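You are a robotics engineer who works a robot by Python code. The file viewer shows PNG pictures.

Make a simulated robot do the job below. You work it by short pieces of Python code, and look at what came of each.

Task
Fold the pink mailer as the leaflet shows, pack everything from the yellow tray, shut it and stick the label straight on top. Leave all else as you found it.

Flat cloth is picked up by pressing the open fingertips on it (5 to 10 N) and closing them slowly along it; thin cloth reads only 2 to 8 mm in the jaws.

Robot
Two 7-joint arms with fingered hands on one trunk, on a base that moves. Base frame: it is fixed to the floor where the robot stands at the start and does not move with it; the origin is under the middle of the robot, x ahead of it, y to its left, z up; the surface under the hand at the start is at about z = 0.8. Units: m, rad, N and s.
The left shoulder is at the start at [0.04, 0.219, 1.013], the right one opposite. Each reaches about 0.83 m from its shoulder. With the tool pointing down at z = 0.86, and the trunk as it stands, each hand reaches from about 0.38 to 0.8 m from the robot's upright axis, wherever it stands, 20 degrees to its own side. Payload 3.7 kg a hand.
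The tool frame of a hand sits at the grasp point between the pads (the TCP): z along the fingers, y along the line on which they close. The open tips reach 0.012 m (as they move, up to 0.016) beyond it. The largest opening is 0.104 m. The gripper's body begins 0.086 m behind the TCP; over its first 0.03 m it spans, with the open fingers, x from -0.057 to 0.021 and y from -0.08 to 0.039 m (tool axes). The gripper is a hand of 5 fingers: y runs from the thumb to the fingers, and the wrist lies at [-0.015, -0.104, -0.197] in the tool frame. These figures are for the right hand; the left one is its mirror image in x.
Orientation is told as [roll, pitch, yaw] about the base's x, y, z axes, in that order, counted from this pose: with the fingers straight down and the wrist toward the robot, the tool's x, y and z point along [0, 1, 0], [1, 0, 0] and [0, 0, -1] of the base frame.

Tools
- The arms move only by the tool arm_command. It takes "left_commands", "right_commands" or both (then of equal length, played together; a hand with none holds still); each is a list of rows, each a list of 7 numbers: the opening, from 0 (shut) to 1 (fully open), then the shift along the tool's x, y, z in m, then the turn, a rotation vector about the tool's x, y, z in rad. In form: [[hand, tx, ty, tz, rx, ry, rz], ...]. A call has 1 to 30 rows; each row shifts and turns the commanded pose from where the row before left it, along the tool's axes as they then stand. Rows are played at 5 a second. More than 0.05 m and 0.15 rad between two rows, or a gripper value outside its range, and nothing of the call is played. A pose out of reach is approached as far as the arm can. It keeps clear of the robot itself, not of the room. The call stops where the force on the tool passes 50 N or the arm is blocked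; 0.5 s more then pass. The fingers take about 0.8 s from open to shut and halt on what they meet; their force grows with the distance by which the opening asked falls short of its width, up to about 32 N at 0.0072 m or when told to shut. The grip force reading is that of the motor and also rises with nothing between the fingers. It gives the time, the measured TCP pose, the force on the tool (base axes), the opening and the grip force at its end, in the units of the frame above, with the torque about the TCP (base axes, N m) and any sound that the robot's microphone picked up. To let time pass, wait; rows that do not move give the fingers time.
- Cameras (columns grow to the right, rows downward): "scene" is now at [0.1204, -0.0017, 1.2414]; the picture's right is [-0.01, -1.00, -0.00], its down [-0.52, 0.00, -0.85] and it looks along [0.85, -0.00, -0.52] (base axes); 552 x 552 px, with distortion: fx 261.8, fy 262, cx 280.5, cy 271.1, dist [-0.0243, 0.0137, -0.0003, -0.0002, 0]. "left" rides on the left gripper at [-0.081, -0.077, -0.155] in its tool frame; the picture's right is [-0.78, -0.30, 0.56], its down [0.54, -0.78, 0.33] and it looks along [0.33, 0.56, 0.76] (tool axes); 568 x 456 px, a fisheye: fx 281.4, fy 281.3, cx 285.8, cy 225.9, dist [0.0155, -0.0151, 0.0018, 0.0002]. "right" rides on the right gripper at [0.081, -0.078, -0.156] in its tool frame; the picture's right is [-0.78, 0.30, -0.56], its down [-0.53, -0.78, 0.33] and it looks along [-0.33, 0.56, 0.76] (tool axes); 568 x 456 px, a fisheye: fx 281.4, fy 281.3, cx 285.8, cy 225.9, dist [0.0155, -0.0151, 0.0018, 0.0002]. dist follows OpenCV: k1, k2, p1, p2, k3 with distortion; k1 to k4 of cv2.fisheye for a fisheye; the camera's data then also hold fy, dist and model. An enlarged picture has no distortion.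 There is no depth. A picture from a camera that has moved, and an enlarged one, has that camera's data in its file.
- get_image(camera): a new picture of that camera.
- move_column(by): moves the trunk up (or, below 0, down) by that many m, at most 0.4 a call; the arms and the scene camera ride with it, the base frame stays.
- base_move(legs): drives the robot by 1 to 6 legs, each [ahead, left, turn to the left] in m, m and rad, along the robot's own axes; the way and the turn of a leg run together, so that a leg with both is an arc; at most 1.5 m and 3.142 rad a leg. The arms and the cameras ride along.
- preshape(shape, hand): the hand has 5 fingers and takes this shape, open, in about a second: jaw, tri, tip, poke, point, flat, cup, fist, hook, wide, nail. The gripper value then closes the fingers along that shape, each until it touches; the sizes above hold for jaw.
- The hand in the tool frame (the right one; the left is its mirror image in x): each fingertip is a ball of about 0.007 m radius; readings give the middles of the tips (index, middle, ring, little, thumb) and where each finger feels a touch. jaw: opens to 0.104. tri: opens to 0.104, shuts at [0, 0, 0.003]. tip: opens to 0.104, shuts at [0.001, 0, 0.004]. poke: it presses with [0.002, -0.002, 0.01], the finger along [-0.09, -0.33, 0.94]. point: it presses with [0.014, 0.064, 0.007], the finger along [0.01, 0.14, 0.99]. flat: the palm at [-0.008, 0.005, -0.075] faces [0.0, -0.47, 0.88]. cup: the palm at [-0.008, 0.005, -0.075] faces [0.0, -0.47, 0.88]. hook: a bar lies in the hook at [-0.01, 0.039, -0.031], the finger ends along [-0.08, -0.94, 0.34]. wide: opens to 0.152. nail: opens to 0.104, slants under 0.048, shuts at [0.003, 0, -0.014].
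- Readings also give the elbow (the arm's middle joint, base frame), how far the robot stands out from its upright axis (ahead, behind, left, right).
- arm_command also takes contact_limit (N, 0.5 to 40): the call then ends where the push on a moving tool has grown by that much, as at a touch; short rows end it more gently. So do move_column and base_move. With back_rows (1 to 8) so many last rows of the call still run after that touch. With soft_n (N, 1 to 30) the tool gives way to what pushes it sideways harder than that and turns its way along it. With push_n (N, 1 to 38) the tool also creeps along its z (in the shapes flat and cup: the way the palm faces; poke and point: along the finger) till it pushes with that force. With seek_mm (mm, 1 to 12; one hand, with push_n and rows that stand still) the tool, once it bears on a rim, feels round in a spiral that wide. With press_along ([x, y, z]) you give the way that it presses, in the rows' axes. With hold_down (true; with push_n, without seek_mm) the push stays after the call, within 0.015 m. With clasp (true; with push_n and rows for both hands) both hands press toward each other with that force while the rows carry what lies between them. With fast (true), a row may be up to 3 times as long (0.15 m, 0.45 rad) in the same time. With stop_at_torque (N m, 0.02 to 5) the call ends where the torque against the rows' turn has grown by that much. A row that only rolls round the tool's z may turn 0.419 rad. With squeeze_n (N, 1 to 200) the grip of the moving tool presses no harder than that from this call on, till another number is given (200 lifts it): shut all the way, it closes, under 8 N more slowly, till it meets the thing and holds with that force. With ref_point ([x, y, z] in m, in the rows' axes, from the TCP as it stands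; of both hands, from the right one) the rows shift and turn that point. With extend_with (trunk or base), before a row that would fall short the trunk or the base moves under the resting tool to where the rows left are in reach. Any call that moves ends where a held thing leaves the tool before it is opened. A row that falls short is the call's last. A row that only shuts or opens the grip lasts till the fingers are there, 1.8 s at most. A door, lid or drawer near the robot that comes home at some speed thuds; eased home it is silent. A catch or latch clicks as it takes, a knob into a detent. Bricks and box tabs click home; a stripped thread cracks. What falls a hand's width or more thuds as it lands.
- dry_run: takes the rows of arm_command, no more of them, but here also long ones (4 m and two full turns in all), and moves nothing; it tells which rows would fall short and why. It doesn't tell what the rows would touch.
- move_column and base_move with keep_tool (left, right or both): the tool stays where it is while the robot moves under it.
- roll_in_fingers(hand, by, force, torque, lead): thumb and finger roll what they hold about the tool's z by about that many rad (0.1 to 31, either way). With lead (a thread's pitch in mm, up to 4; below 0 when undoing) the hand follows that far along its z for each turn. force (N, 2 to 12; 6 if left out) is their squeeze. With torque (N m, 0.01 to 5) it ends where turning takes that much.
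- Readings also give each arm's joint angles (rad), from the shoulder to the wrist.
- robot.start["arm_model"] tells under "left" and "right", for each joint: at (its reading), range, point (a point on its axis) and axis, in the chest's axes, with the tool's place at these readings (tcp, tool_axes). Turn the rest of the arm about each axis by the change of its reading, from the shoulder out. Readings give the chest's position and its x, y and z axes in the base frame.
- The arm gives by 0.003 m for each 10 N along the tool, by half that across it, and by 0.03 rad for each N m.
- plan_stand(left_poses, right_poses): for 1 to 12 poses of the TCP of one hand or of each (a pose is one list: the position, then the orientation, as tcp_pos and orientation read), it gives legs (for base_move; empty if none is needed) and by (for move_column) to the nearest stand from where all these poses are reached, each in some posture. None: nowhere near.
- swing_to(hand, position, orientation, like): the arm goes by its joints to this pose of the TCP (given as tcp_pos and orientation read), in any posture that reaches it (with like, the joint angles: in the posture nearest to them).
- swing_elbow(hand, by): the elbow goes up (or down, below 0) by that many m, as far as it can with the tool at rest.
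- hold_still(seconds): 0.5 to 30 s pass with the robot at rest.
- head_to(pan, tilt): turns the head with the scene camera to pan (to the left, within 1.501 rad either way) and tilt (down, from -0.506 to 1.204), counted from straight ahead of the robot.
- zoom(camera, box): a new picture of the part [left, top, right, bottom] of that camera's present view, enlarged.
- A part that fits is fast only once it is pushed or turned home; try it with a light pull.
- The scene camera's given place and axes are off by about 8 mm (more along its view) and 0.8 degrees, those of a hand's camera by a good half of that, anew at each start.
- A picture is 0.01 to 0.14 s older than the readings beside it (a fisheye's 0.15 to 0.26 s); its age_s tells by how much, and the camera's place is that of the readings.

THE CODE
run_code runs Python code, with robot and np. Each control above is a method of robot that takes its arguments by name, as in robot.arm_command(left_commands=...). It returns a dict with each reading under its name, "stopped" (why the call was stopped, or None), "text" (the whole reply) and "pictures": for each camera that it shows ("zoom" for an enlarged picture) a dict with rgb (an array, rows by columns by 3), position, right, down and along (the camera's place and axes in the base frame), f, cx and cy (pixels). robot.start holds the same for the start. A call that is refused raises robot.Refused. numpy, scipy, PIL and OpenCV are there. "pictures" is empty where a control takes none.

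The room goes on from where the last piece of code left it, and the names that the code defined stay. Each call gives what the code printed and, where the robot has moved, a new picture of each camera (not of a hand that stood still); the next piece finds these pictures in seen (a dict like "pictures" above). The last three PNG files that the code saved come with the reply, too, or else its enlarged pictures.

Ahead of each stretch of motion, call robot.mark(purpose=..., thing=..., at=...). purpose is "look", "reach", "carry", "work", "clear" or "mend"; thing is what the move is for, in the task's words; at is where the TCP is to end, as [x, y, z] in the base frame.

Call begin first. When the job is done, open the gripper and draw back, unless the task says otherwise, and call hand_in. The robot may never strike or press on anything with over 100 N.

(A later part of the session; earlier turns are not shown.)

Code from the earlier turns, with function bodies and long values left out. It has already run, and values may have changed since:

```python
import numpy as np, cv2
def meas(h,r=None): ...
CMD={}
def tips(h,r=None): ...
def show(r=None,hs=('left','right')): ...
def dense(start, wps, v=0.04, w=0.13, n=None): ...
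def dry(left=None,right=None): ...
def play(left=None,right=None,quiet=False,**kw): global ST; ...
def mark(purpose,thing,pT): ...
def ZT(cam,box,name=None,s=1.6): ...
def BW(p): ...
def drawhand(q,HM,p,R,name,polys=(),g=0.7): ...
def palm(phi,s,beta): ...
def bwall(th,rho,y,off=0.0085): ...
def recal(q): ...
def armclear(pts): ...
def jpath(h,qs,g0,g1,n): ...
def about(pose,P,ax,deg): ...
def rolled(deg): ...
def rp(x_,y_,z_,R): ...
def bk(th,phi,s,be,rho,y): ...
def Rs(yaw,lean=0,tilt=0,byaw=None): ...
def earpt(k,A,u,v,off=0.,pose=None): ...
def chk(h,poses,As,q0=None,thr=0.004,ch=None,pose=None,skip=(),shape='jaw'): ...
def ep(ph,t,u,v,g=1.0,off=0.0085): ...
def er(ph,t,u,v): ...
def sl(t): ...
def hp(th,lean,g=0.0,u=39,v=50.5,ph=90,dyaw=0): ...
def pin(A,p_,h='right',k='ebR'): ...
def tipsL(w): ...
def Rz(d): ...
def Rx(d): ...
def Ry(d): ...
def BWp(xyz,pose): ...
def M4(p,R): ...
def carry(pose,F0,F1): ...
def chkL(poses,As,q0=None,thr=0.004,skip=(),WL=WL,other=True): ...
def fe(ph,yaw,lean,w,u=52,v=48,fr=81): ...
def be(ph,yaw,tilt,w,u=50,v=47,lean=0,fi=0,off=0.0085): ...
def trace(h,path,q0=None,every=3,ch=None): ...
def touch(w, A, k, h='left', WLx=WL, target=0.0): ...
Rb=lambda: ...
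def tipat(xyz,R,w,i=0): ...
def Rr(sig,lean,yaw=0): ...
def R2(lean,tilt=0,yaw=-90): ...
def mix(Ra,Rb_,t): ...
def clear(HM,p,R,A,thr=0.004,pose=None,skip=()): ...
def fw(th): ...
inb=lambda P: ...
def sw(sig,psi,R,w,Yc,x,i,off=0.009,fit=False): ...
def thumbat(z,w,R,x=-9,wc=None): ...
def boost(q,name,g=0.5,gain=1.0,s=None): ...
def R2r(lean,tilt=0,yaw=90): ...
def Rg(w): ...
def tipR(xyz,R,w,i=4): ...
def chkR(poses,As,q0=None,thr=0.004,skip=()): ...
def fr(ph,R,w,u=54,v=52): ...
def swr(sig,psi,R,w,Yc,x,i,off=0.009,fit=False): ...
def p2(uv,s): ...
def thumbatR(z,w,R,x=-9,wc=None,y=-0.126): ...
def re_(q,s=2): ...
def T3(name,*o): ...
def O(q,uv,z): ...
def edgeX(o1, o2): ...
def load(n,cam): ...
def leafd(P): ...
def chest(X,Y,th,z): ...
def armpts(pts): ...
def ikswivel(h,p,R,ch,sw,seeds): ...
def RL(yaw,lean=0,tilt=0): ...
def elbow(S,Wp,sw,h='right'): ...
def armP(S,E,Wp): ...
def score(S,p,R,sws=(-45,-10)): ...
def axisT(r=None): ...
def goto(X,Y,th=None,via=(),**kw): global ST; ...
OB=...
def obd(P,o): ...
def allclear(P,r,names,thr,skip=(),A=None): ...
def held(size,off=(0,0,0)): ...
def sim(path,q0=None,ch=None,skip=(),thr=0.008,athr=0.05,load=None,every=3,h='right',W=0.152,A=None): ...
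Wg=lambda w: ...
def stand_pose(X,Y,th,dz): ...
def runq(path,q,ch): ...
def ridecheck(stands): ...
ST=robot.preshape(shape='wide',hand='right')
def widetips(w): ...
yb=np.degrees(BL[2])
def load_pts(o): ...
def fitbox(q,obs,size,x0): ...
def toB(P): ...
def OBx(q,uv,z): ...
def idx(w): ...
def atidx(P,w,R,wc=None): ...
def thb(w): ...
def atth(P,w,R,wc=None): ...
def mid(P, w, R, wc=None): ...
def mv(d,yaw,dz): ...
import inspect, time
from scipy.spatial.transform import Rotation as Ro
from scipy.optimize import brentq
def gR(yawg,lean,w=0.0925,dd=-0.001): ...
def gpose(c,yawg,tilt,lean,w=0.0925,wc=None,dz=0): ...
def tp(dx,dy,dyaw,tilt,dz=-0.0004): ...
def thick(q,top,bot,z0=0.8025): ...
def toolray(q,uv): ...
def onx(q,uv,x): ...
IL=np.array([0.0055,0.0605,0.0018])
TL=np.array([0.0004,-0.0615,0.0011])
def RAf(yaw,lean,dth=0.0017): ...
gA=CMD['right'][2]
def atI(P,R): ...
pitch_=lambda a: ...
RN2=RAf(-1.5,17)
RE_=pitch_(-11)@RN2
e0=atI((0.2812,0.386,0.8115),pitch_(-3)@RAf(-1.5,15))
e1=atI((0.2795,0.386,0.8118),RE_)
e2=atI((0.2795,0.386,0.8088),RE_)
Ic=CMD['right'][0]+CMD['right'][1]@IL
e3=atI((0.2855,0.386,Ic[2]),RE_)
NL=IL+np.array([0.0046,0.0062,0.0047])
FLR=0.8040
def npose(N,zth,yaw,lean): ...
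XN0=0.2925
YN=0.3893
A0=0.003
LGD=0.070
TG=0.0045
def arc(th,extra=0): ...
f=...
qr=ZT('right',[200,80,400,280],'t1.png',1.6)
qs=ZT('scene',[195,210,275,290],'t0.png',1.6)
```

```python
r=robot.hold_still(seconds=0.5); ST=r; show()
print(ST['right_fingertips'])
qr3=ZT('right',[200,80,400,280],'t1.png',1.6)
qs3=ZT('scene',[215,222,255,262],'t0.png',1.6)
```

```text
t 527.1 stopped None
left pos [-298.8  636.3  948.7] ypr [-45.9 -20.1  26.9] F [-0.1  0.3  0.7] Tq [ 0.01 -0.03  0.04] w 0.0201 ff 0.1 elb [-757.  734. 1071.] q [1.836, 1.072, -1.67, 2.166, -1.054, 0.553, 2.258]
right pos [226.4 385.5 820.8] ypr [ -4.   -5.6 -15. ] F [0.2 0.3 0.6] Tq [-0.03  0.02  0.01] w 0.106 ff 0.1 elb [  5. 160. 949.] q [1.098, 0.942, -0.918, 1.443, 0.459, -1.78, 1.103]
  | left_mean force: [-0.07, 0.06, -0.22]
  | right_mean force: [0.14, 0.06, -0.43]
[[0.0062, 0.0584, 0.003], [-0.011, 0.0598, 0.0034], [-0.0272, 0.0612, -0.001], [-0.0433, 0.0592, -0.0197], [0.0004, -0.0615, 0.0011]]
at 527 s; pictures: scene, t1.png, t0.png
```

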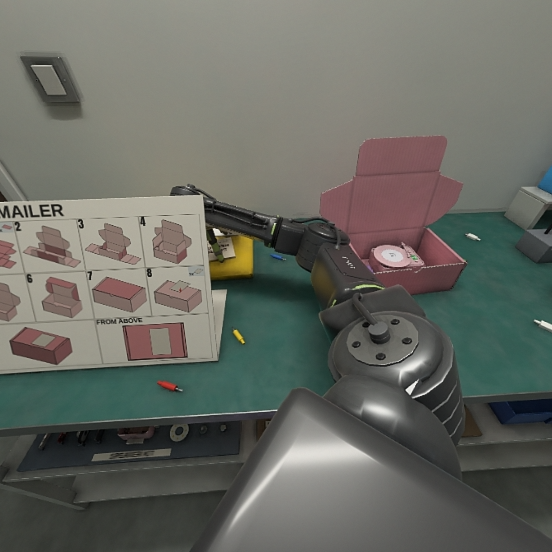

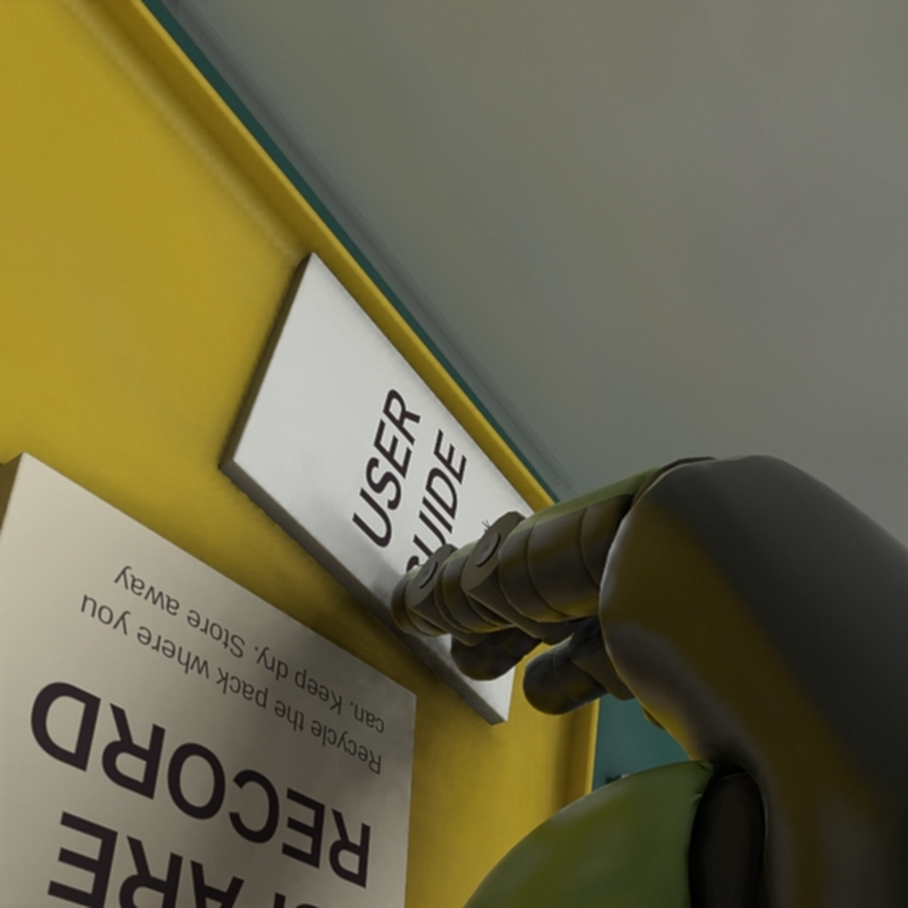

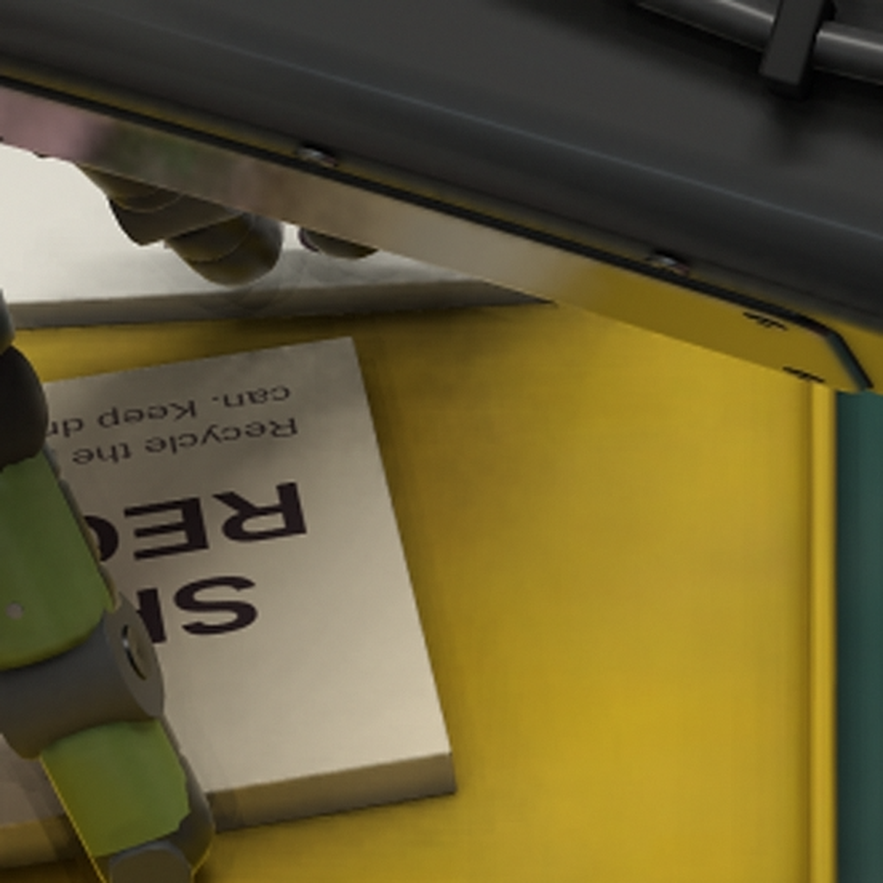

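```python
XN0=0.2976
ex=lambda th: 0.0002*min(th,20)+0.00012*max(th-20,0)
f=[npose((0.2918,YN,0.8125),0.813,-5.5,15),npose((0.2915,YN,0.8070),0.813,-6,15),npose((0.2935,YN,0.8066),0.813,-6.5,15),npose((0.2957,YN,0.8066),0.813,-6.5,15),npose((XN0,YN,0.8067),0.813,-6.5,15)]
for th,yw in [(2.5,-6.5),(6,-6),(10,-5),(15,-4),(20,-3),(25,-2),(30,-1.5),(35,-1.5),(39,-1.5),(43,-1.5)]:
    f.append(npose(arc(th,ex(th)),0.8128,yw,15))
for th in (39,33,27,21,15,10,7.5):
    f.append(npose(arc(th,ex(43)+0.0008+0.00005*(43-th)),0.8150,-1.5,15))
for w_ in f: print(((w_[0]+w_[1]@IL)*1000).round(1),((w_[0]+w_[1]@TL)*1000).round(1))
sim(f,every=4,skip=('table','guide','record','rimF'),athr=0.025,thr=0.01)
mark('work','user guide',f[-1][0])
r=play(None,f)
print(tips('right')); print(ST['right_fingertips'])
qs=ZT('scene',[195,210,275,290],'t0.png',1.6)
qr=ZT('right',[200,80,400,280],'t1.png',1.6)
```

```text
[285.  386.6 817.9] [163.1 391.7 813. ]
[284.9 386.7 812.6] [163.1 394.3 813. ]
[286.9 386.8 812.3] [165.1 395.5 813. ]
[289.1 386.8 812.3] [167.3 395.5 813. ]
[291.  386.8 812.4] [169.2 395.5 813. ]
[291.4 386.8 815.5] [169.6 394.6 812.8]
[292.2 386.7 819.6] [170.4 392.3 812.8]
[293.4 386.5 824.1] [171.9 388.8 812.8]
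[295.5 386.3 829.7] [174.6 384.9 812.8]
[298.1 386.1 835.2] [178.2 381.1 812.8]
[300.8 385.9 840.4] [182.2 377.3 812.8]
[304.  385.7 845.4] [186.9 374.8 812.8]
[307.7 385.7 850.1] [192.1 373.4 812.8]
[311.  385.6 853.6] [196.6 372.4 812.8]
[314.5 385.5 857. ] [201.5 371.4 812.8]
[312.5 385.6 853.8] [197.4 373.  815. ]
[308.7 385.7 848.4] [191.8 374.6 815. ]
[305.6 385.8 842.5] [187.1 376.3 815. ]
[303.3 385.9 836.3] [183.3 378.1 815. ]
[301.7 386.  829.8] [180.6 379.9 815. ]
[300.9 386.1 824.2] [179.2 381.5 815. ]
[300.7 386.1 821.4] [178.9 382.3 815. ]
0 [224 387 818] [ 1.1   0.93 -0.91  1.4   0.49 -1.78  1.09] e0 [  5 165 949]   
4 [230 389 815] [ 1.13  0.9  -0.9   1.31  0.5  -1.78  1.06] e0 [  6 176 950]   
8 [235 383 823] [ 1.08  0.97 -0.93  1.47  0.42 -1.72  1.1 ] e0 [  5 152 949]   
12 [250 377 834] [ 1.04  1.05 -0.96  1.58  0.3  -1.62  1.13] e0 [  3 127 951]   
16 [250 378 834] [ 1.05  1.04 -0.96  1.56  0.33 -1.63  1.11] e0 [  4 131 952]   
20 [240 381 822] [ 1.1   0.97 -0.91  1.42  0.48 -1.69  1.03] e0 [  6 153 952]   
21 [240 382 820] [ 1.11  0.96 -0.91  1.39  0.5  -1.7   1.01] e0 [  6 156 953]   
t 531.9 stopped None
right pos [240.8 382.3 821.6] ypr [ -0.3  -3.8 -15. ] F [-0.9  0.3  0.2] Tq [ 0.02  0.01 -0.03] w 0.107 ff 0.2 elb [  5. 155. 955.] q [1.112, 0.965, -0.916, 1.4, 0.508, -1.702, 1.018]
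  | right joints allow a turn about the tool's z of: [1.222, -1.92]
[[0.30300177 0.3875758  0.82338609]
 [0.30039108 0.37049448 0.82509857]
 [0.30115358 0.35597421 0.83360389]
 [0.29763452 0.3452638  0.85564483]
 [0.17946707 0.38275498 0.81638052]]
[[0.006, 0.0622, 0.0008], [-0.011, 0.0598, 0.0034], [-0.0272, 0.0612, -0.001], [-0.0433, 0.0592, -0.0197], [0.0004, -0.0615, 0.0011]]
at 532 s; pictures: scene, right, t0.png, t1.png
```

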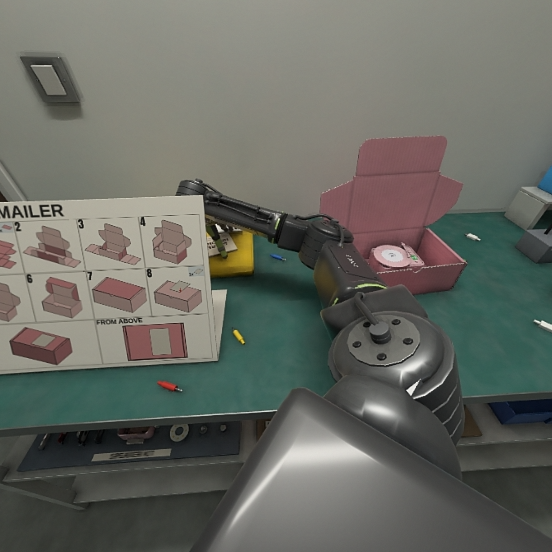

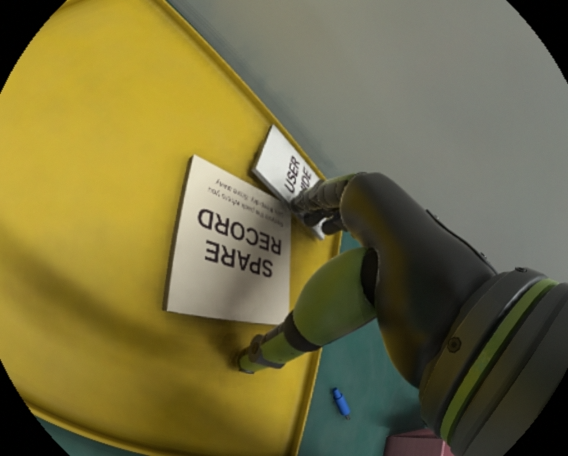

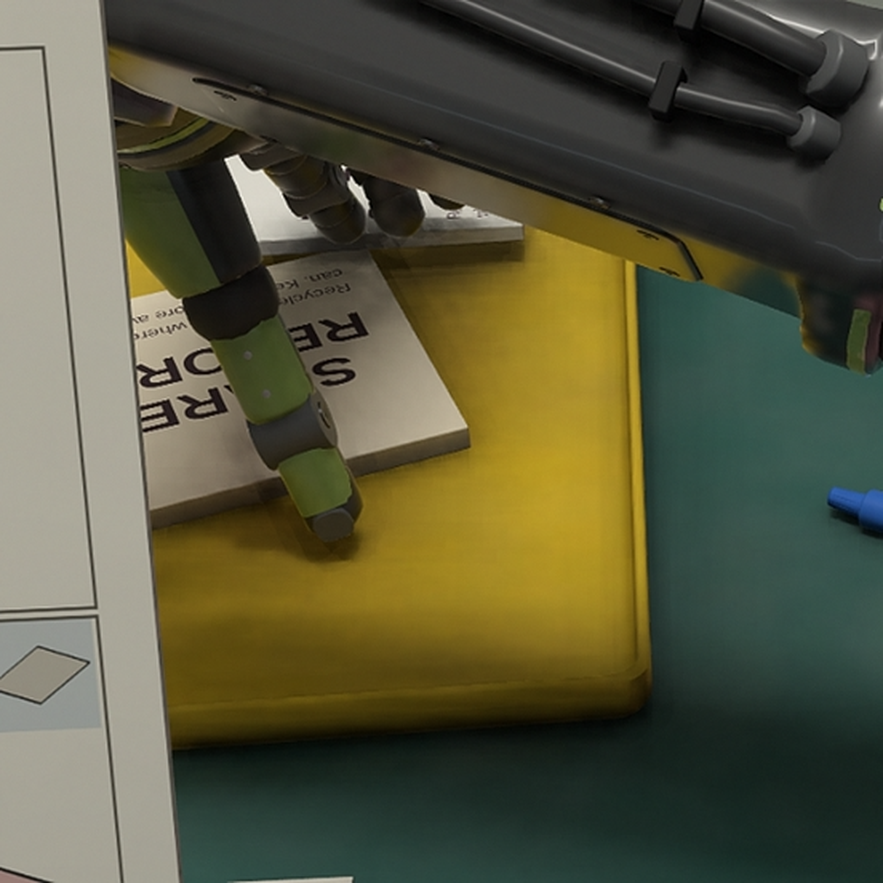

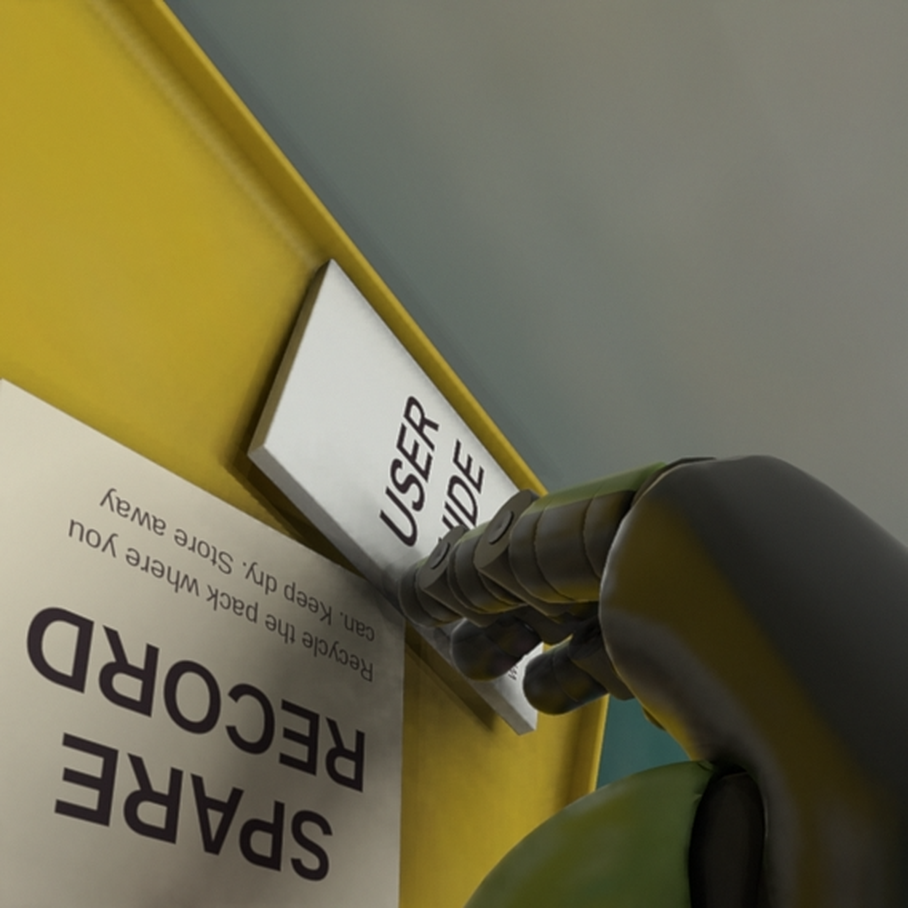

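```python
print('rec scene',O(qs,(470,430),0.809),O(qs,(150,510),0.809),O(qs,(370,251),0.809),O(qs,(132,297),0.809))
print('rec hand',O(qr,(2,380),0.809),O(qr,(360,576),0.809),O(qr,(405,620),0.809),O(qr,(400,900),0.809))
T3('guide nr',(qr,(531,731)),(qs,(523,226)))
for z in (0.812,0.814,0.816): print(z,O(qr,(263,447),z),O(qr,(531,731),z))
print('far',O(qr,(333,260),0.807),O(qr,(540,497),0.807))
print('tray corner',O(qs,(648,668),0.815))
zz=ZT('right',[270,185,340,255],'t2.png',1.6)
```

```text
rec scene [213.3 348.9 809. ] [186.7 427.9 809. ] [302.4 380.1 809. ] [285.1 444.3 809. ]
rec hand [274.7 475.9 809. ] [302.7 398.5 809. ] [303.3 383.2 809. ] [247.5 363.  809. ]
guide nr [306.6 337.  811.4] [0.5 0.5]
0.812 [304.6 432.5 812. ] [305.1 338.5 812. ]
0.814 [302.4 433.6 814. ] [302.9 340.9 814. ]
0.816 [300.1 434.6 816. ] [300.6 343.3 816. ]
far [370.8 434.3 807. ] [378.3 348.7 807. ]
tray corner [106.8 303.5 815. ]
at 532 s; pictures: t2.png
```

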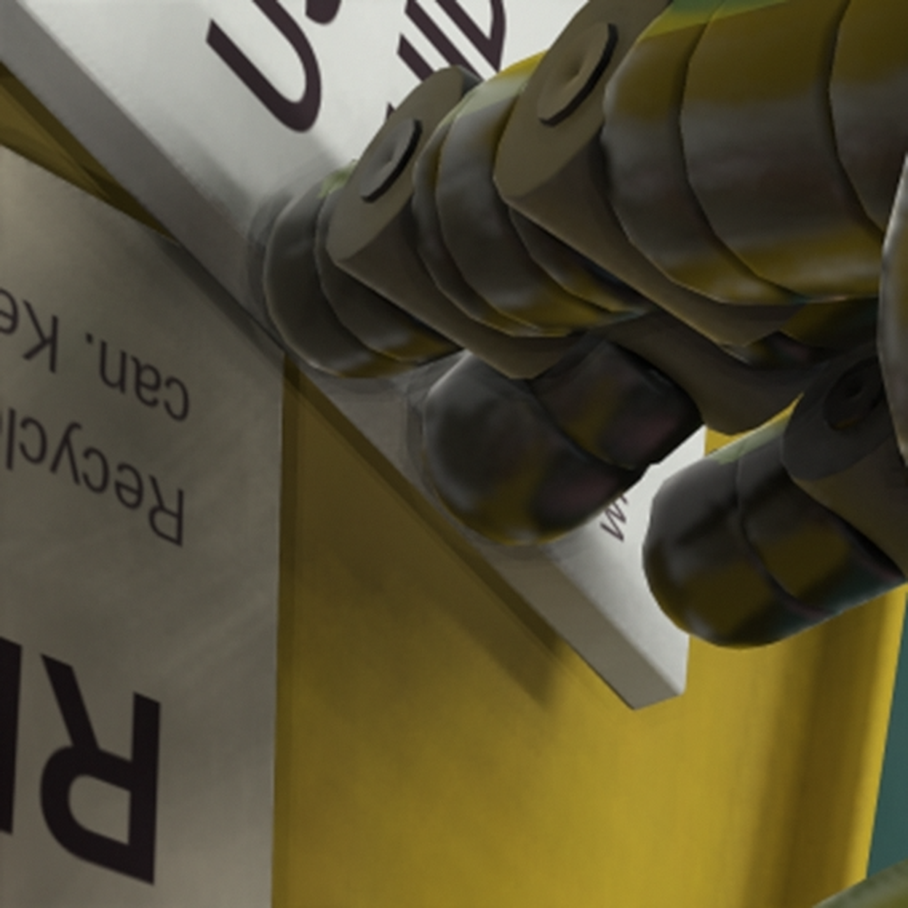

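```python
print(O(qs,(523,226),0.8135),O(qs,(259,242),0.8135))
LEAN=35
gcen=(0.335,0.385)
h0=[CMD['right'][0]+np.array([0.002,0,0.018]),RL(5,15,2),gA]
h1=[np.array([0.285,0.385,0.845]),RL(50,22,1.5),Wg(0.104)]
h2=gpose(gcen,1.5,0,LEAN,0.104,dz=0.024)
h3=gpose(gcen,1.5,0,LEAN,0.104,dz=0.017)
pth=dense(CMD['right'],[h0,h1,h2,h3],0.03,0.14)
OB['guide']=((0.338,0.385,0.809),1.5,(0.035,0.047,0.005)); OB['record']=((0.244,0.413,0.806),19.5,(0.049,0.049,0.003))
print(OB['rimF'],OB['rimR'],OB['wall'])
print(len(pth)); sim(pth+[gpose(gcen,1.5,0,LEAN,0.104)],every=3,skip=('table','rimF'),athr=0.015,thr=0.005)
print(dry(None,pth+[gpose(gcen,1.5,0,LEAN,0.104)]))
```

```text
[304.2 336.7 813.5] [302.9 410.5 813.5]
((np.float64(0.361), np.float64(0.46199999999999997), np.float64(0.806)), -1.6, (0.002, 0.16, 0.006)) ((np.float64(0.224), np.float64(0.307), np.float64(0.806)), -1.6, (0.135, 0.002, 0.006)) ((0.48, 0, 1.0), -1.6, (0.1, 1, 1))
12
0 [243 382 839] [ 1.14  1.   -0.9   1.41  0.57 -1.65  0.87] e0 [  8 146 963]   
3 [262 384 844] [ 1.11  1.1  -0.9   1.44  0.7  -1.38  0.5 ] e0 [  6 116 970]   
6 [289 385 845] [ 1.1   1.15 -0.88  1.34  0.91 -1.11  0.  ] e0 [  4 100 975]   
9 [326 384 843] [ 1.08  1.16 -0.84  1.17  1.22 -0.89 -0.66] e0 [  3  97 974]   
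12 [336 384 815] [ 0.99  1.13 -0.79  1.05  1.46 -0.81 -1.12] e0 [  0  99 961] {'guide': 'index3 4'}  
every row is in reach
right fingertips at the last pose, as now bent (base frame): [[1.099, 0.212, 0.812], [1.112, 0.205, 0.82], [1.123, 0.201, 0.833], [1.124, 0.198, 0.858], [1.062, 0.094, 0.812]]
at 532 s; pictures: scene
```

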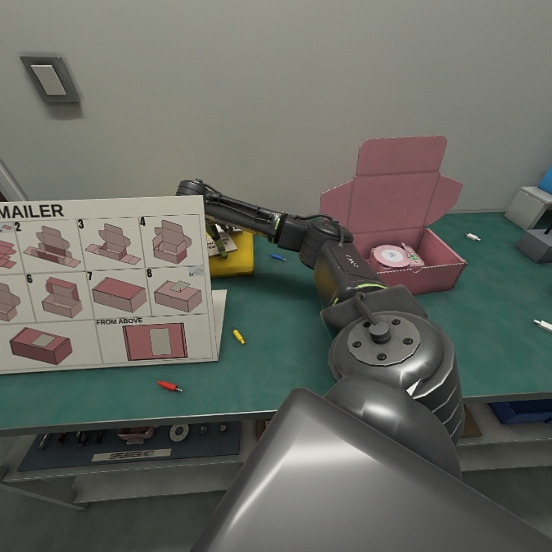

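```python
mark('reach','user guide',gpose(gcen,1.5,0,LEAN,0.104)[0])
r=play(None,pth)
print(tips('right')); print(ST['right_fingertips'])
qr=ZT('right',[160,130,380,400],'t1.png',1.6)
qs=ZT('scene',[195,205,275,285],'t0.png',1.6)
```

```text
t 534.8 stopped None
right pos [337.3 383.6 832.4] ypr [ 89.   -1.8 -35.1] F [ 0.2  0.3 -0.1] Tq [0.02 0.01 0.02] w 0.099 ff 0.1 elb [  5.  96. 972.] q [1.052, 1.154, -0.829, 1.068, 1.466, -0.831, -1.096]
  | right joints allow a turn about the tool's z of: [0.349, -0.698]
[[0.33603912 0.44102736 0.82940748]
 [0.34956814 0.44212463 0.83771179]
 [0.36126509 0.44233215 0.84996855]
 [0.36216709 0.43914948 0.87462432]
 [0.33644803 0.32373711 0.82963483]]
[[0.0046, 0.0573, 0.0026], [-0.0112, 0.0589, 0.0036], [-0.0278, 0.0597, 0.0003], [-0.0428, 0.0573, -0.0194], [0.0003, -0.0599, 0.0009]]
at 535 s; pictures: scene, right, t1.png, t0.png
```

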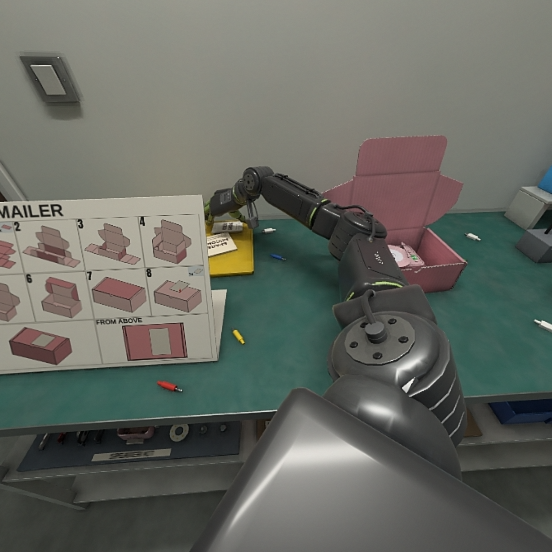

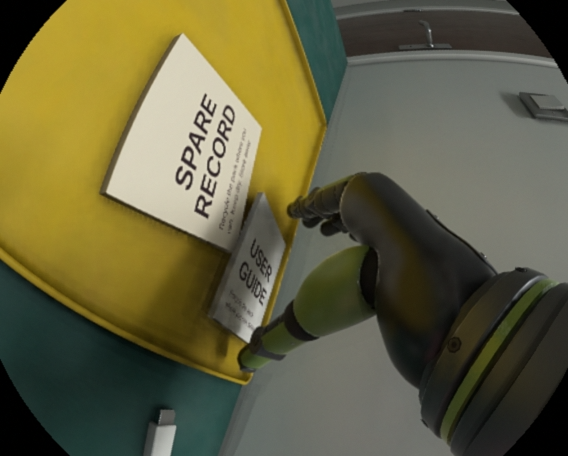

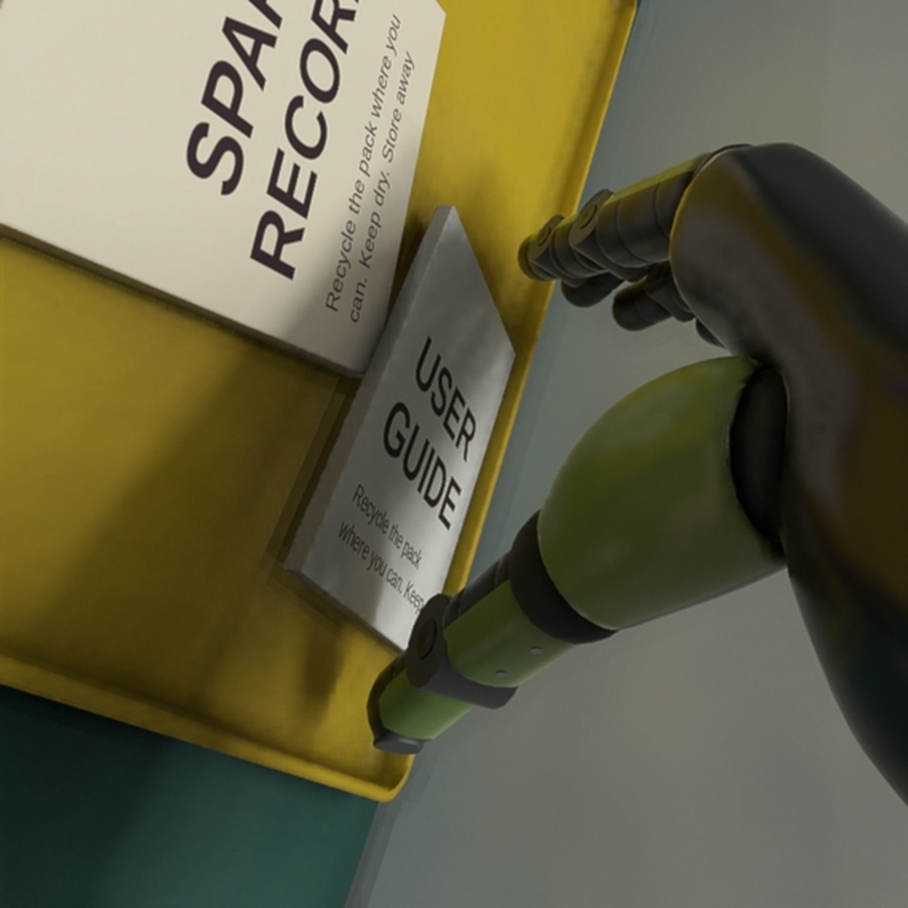

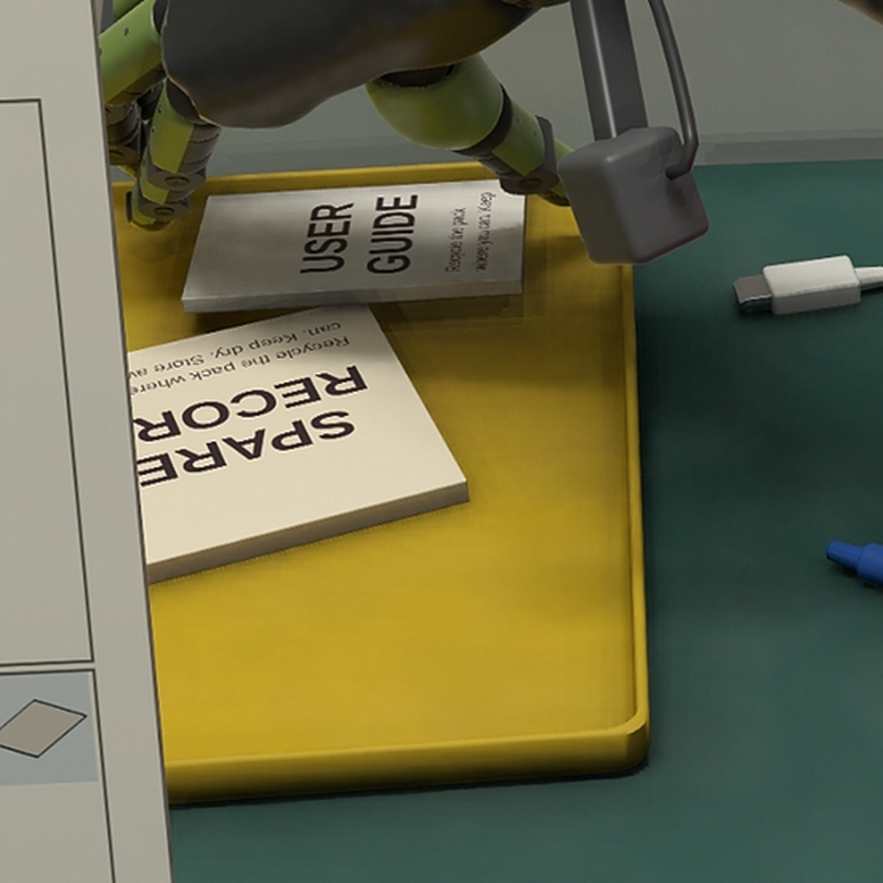

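```python
T3('nl',(qr,(454,207)),(qs,(182,298)))
T3('nr',(qr,(303,572)),(qs,(521,281)))
T3('fl',(qr,(515,354)),(qs,(210,195)))
print(O(qs,(527,180),0.807), O(qr,(404,650),0.807))
print('rimR',O(qr,(200,738),0.815),O(qr,(330,783),0.815),O(qs,(626,300),0.815))
T3('rec fl',(qr,(444,12)),(qr,(444,12))) if 0 else print('rec',O(qr,(444,12),0.809),O(qr,(362,372),0.809),O(qs,(467,482),0.809))
```

```text
nl [305.3 431.9 813. ] [0.4 0.4]
nr [313.6 338.  807.6] [0.4 0.4]
fl [372.6 432.  806.9] [0.5 0.5]
[371.  337.3 807. ] [365.2 337.5 807. ]
rimR [296.6 305.9 815. ] [339.3 306.1 815. ] [288.3 307.3 815. ]
rec [275.  472.9 809. ] [303.9 380.  809. ] [214.1 349.4 809. ]
at 535 s; pictures: none, as the robot has not moved
```

```python
gcen=(0.3335,0.3868)
k1=gpose(gcen,1.3,0,LEAN,0.104,dz=0.004); k2=gpose(gcen,1.3,0,LEAN,0.104,dz=-0.003)
r=play(None,dense(CMD['right'],[k1],0.005,0.1)+dense(k1,[k2],0.002,0.1),contact_limit=1.3)
print(tips('right'))
p_,R_,g_=CMD['right']
c1=[p_+np.array([0,-0.0005,0.0005]),R_,Wg(0.085)]
r=play(None,[c1,c1],squeeze_n=6)
print(tips('right'))
qr=ZT('right',[200,150,380,400],'t1.png',1.6)
qs=ZT('scene',[195,205,275,285],'t0.png',1.6)
```

```text
t 536.9 stopped stopped in row 7 (right hand): the force on the tool changed by as much as was asked; the commanded pose now lies on the row's line, as far along as the tool got
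right pos [333.7 386.2 814.7] ypr [ 89.1  -1.6 -35.1] F [0.3 0.2 0.5] Tq [-0.    0.01 -0.02] w 0.0987 ff 0.1 elb [  2.  99. 961.] q [1.014, 1.143, -0.827, 1.063, 1.47, -0.792, -1.1]
  | right_touch: [-, -, -, -, [0.0052, -0.0606, 0.0077]]
  | right joints allow a turn about the tool's z of: [0.349, -0.698]
  | stopped in row 7 (right hand): the force on the tool changed by as much as was asked; the commanded pose now lies on the row's line, as far along as the tool got
[[0.33081348 0.44653198 0.81138516]
 [0.34584148 0.44475118 0.81983548]
 [0.35753859 0.44501886 0.83209092]
 [0.35844815 0.44191197 0.85675608]
 [0.33295779 0.32631397 0.81211437]]
t 537.8 stopped None
right pos [336.2 385.3 816.4] ypr [ 89.   -1.9 -35. ] F [-0.7  0.2  2.7] Tq [-0.02 -0.02  0.  ] w 0.0879 ff 6.1 elb [  1.  93. 964.] q [1.011, 1.148, -0.826, 1.068, 1.473, -0.792, -1.1]
  | right_touch: [[0.0069, 0.0499, 0.0033], -, -, -, [0.0011, -0.0482, 0.0041]]
  | right joints allow a turn about the tool's z of: [0.349, -0.698]
[[0.33373149 0.43852681 0.81228041]
 [0.34920291 0.43826011 0.82139217]
 [0.35960969 0.43206378 0.83391552]
 [0.36413302 0.43172983 0.85379737]
 [0.33758593 0.33328367 0.8124031 ]]
at 538 s; pictures: scene, right, t1.png, t0.png
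```

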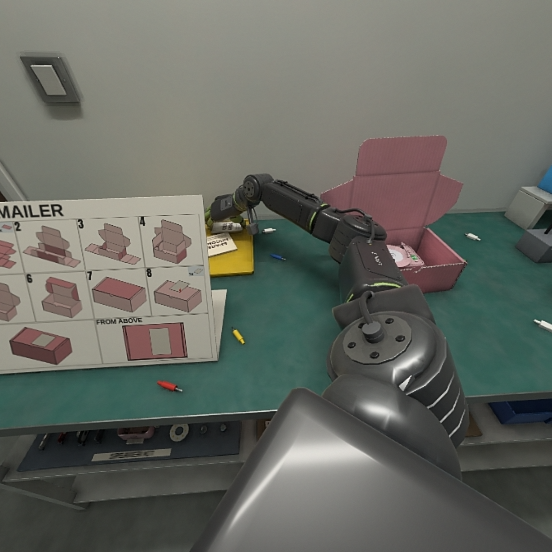

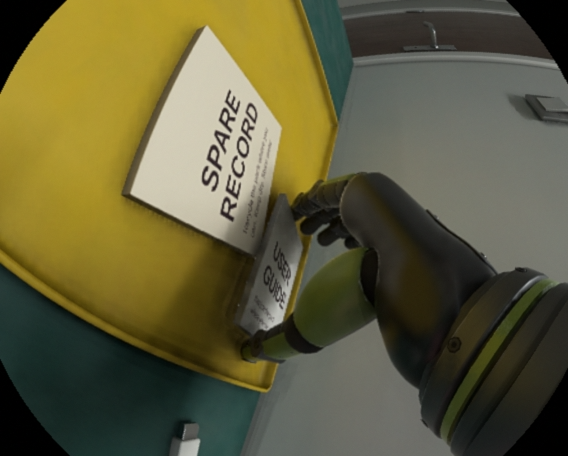

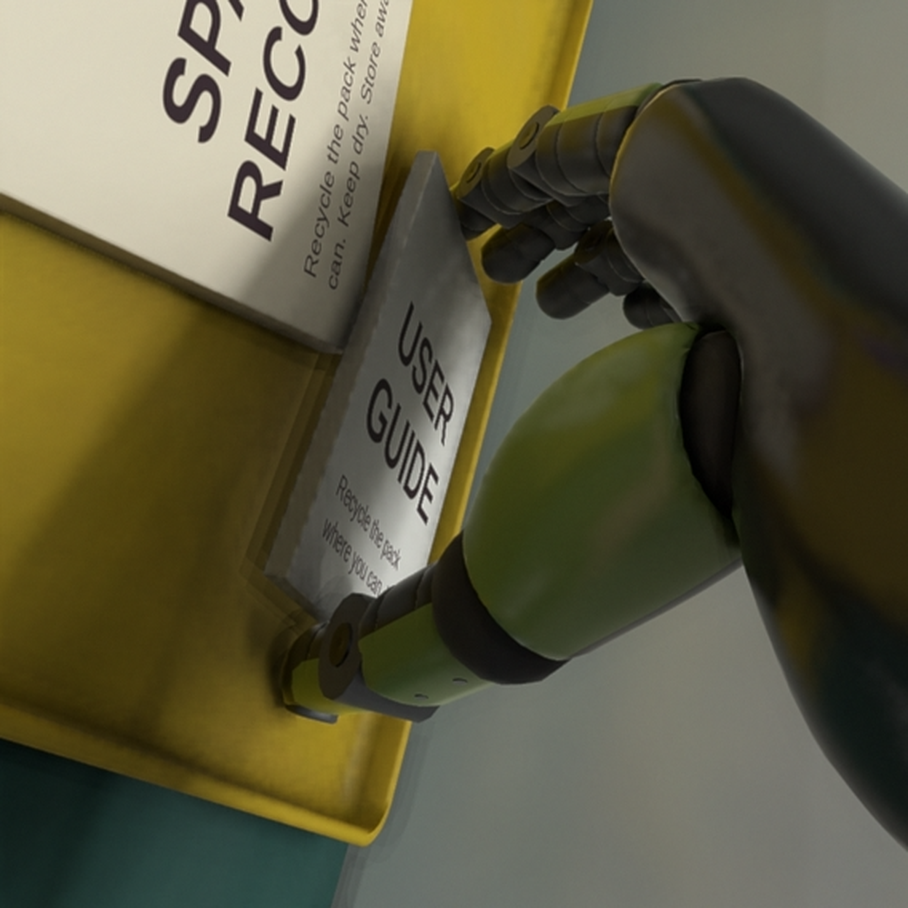

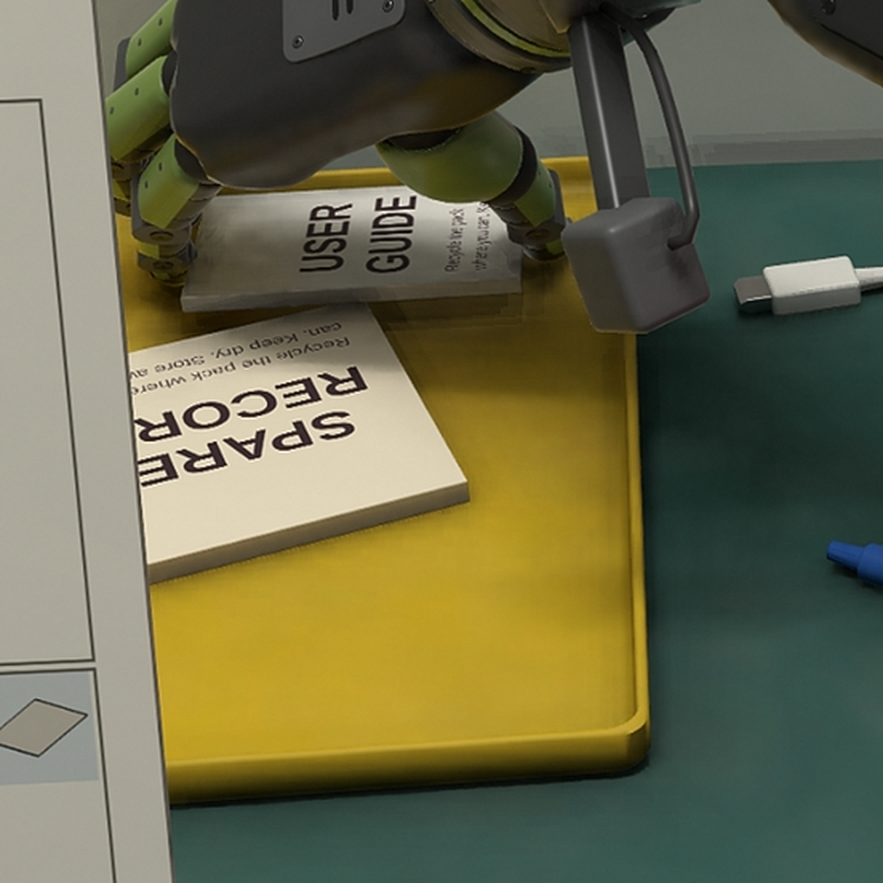

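```python
p_,R_,g_=CMD['right']
m1=[p_+np.array([-0.002,0,0.005]),R_,g_]; m2=[p_+np.array([-0.008,0,0.014]),R_,g_]; m3=[p_+np.array([-0.075,0.008,0.026]),R_,g_]
pth=[m1,m2]+dense(m2,[m3],0.018,0.1)
mark('carry','user guide',(0.089,-0.028,0.857))
r=play(None,pth)
print(tips('right')); print(ST['right_fingertips'])
qr=ZT('right',[200,150,380,400],'t1.png',1.6)
qs=ZT('scene',[195,205,275,285],'t0.png',1.6)
```

```text
t 539.5 stopped None
right pos [259.2 392.3 840.8] ypr [ 89.   -1.8 -35.1] F [-0.3  0.6  0.4] Tq [0.01 0.03 0.  ] w 0.0889 ff 5.9 elb [-10.  45. 986.] q [0.934, 1.33, -0.845, 1.511, 1.297, -0.787, -0.679]
  | right_touch: [[0.0065, 0.049, 0.0011], -, -, -, [0.0005, -0.0462, 0.0019]]
  | right joints allow a turn about the tool's z of: [4.189, -2.443]
[[0.25687662 0.4455253  0.83656742]
 [0.27108393 0.44388388 0.84566514]
 [0.28129044 0.43740875 0.85809734]
 [0.28718936 0.43878059 0.87815777]
 [0.2612303  0.34049963 0.8358788 ]]
[[0.0061, 0.053, 0.0029], [-0.0108, 0.0519, 0.0036], [-0.0265, 0.046, -0.0008], [-0.0428, 0.0481, -0.0138], [-0.0005, -0.0519, 0.0044]]
at 540 s; pictures: scene, right, t1.png, t0.png
```

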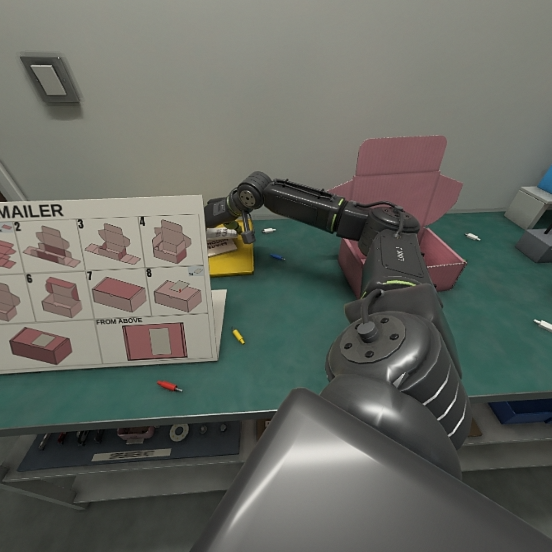

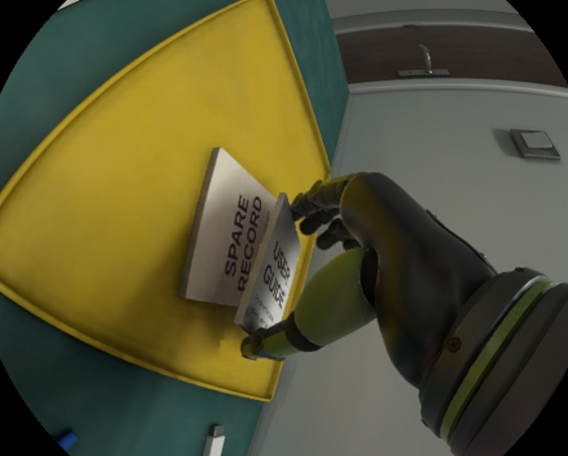

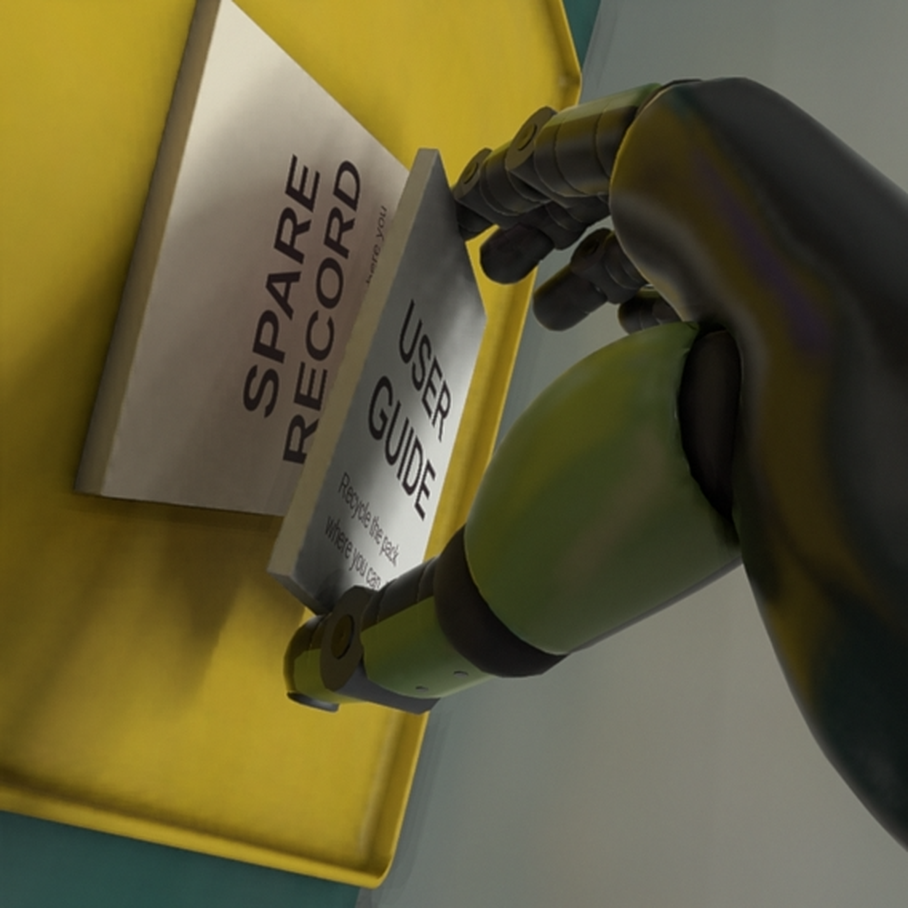

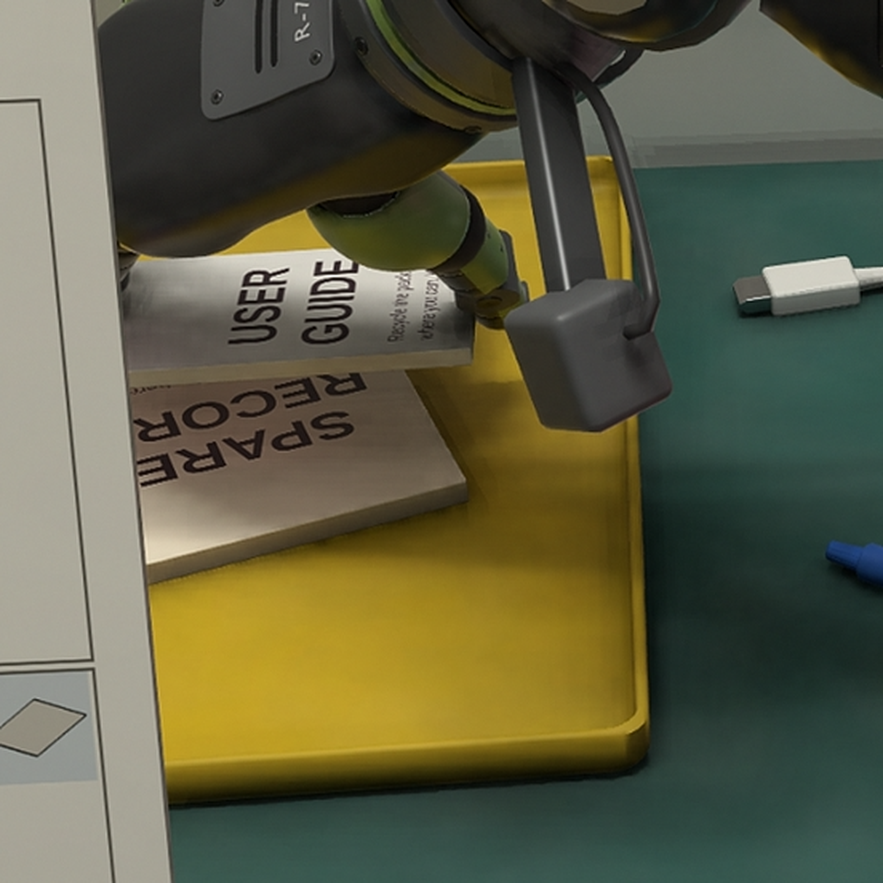

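```python
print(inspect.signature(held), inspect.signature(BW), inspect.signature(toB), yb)
pm,Rm=meas('right')[:2]
gcW=np.array([0.262,0.3925,0.8345])
Rg_=Rz(1.3)@Ro.from_rotvec([0,np.radians(7),0]).as_matrix()
ldg=np.array([Rm.T@(gcW+Rg_@np.array([x,y,z])-pm) for x in np.linspace(-.035,.035,5) for y in np.linspace(-.047,.047,7) for z in (-.0023,.0023)])
gcl=Rm.T@(gcW-pm)
p_,R_,g_=CMD['right']
Rp=Rz(yb-1.3)@Ro.from_rotvec([0,-np.radians(3),0]).as_matrix()@R_
def box2T(x,y,z): return np.array([0.0734,-0.051,0])+Rz(yb)@np.array([x,y,0])+np.array([0,0,z])
def gat(c,R): return [np.array(c)-R@gcl,R,g_]
w1=gat((0.19,0.365,0.875),R_); w2=gat((0.10,0.29,0.912),R_); w3=gat((0.065,0.17,0.918),Rp); w4=gat((0.072,0.045,0.915),Rp); w5=gat(box2T(0.016,0.032,0.897),Rp); w6=gat(box2T(0.018,0.032,0.856),Rp)
pth=dense(CMD['right'],[w1,w2,w3,w4,w5],0.032,0.12)
print(len(pth)); sim(pth+dense(w5,[w6],0.014,0.1),every=3,skip=('table','guide','record'),athr=0.025,thr=0.012,load=ldg)
print(dry(None,pth+[w6]))
```

```text
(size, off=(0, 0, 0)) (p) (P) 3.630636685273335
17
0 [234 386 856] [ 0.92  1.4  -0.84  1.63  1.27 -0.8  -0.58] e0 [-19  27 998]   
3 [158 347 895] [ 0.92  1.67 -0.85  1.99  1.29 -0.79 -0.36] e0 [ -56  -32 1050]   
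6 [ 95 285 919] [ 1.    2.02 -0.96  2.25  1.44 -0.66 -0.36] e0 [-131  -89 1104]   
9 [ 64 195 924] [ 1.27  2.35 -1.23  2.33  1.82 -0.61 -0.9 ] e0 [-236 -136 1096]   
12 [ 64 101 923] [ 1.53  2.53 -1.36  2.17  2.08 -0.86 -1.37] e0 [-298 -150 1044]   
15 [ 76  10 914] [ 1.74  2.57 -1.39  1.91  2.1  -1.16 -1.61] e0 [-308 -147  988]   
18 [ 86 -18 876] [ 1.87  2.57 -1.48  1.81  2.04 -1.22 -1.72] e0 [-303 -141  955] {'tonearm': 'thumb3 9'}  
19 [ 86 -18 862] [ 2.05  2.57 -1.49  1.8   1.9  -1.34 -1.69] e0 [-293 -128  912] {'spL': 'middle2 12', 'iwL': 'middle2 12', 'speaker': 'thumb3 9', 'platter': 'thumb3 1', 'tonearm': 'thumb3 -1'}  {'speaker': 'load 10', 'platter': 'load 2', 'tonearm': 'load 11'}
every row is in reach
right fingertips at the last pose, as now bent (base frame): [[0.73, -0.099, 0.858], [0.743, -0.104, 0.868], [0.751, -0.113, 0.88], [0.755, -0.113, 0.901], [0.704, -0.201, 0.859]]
at 540 s; pictures: scene
```

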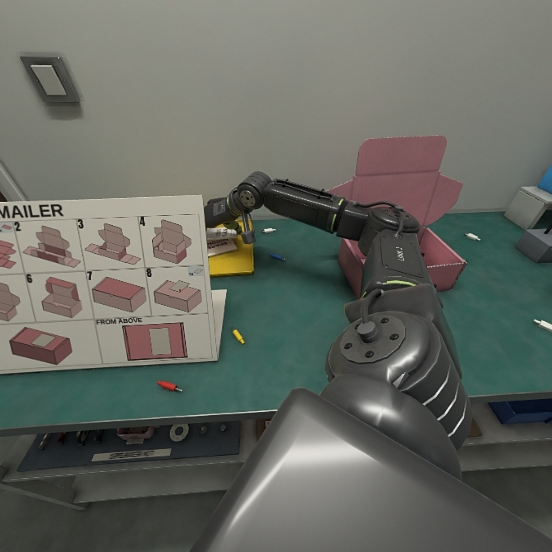

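```python
Rp=Rz(yb-1.3)@Ro.from_rotvec([0,-np.radians(1.5),0]).as_matrix()@R_
w3=gat((0.068,0.17,0.918),Rp); w4=gat((0.074,0.045,0.915),Rp); w5=gat(box2T(0.017,0.032,0.893),Rp)
pth=dense(CMD['right'],[w1,w2,w3,w4,w5],0.032,0.12)
mark('carry','user guide',gat(box2T(0.018,0.032,0.856),Rp)[0])
r=play(None,pth)
print(tips('right'))
qr=ZT('right',[120,130,400,410],'t1.png',1.6)
qs=ZT('scene',[330,190,470,330],'t0.png',1.6)
```

```text
t 544.1 stopped None
right pos [ 85.8 -19.1 900.4] ypr [ 91.2  -1.8 -36.3] F [-0.2  0.3  0. ] Tq [0. 0. 0.] w 0.0871 ff 5.8 elb [-300. -149.  997.] q [1.709, 2.546, -1.431, 1.792, 2.157, -1.178, -1.721]
  | right_touch: [[0.0062, 0.0482, 0.0003], -, -, -, [0.0006, -0.0457, 0.0014]]
  | right joints allow a turn about the tool's z of: [0.698, -2.269]
[[ 0.08149487  0.03401178  0.89614886]
 [ 0.09555248  0.03291632  0.90555595]
 [ 0.10573012  0.02682882  0.91820578]
 [ 0.1111286   0.02840179  0.93839196]
 [ 0.08998714 -0.07076069  0.89549241]]
at 544 s; pictures: scene, right, t1.png, t0.png
```

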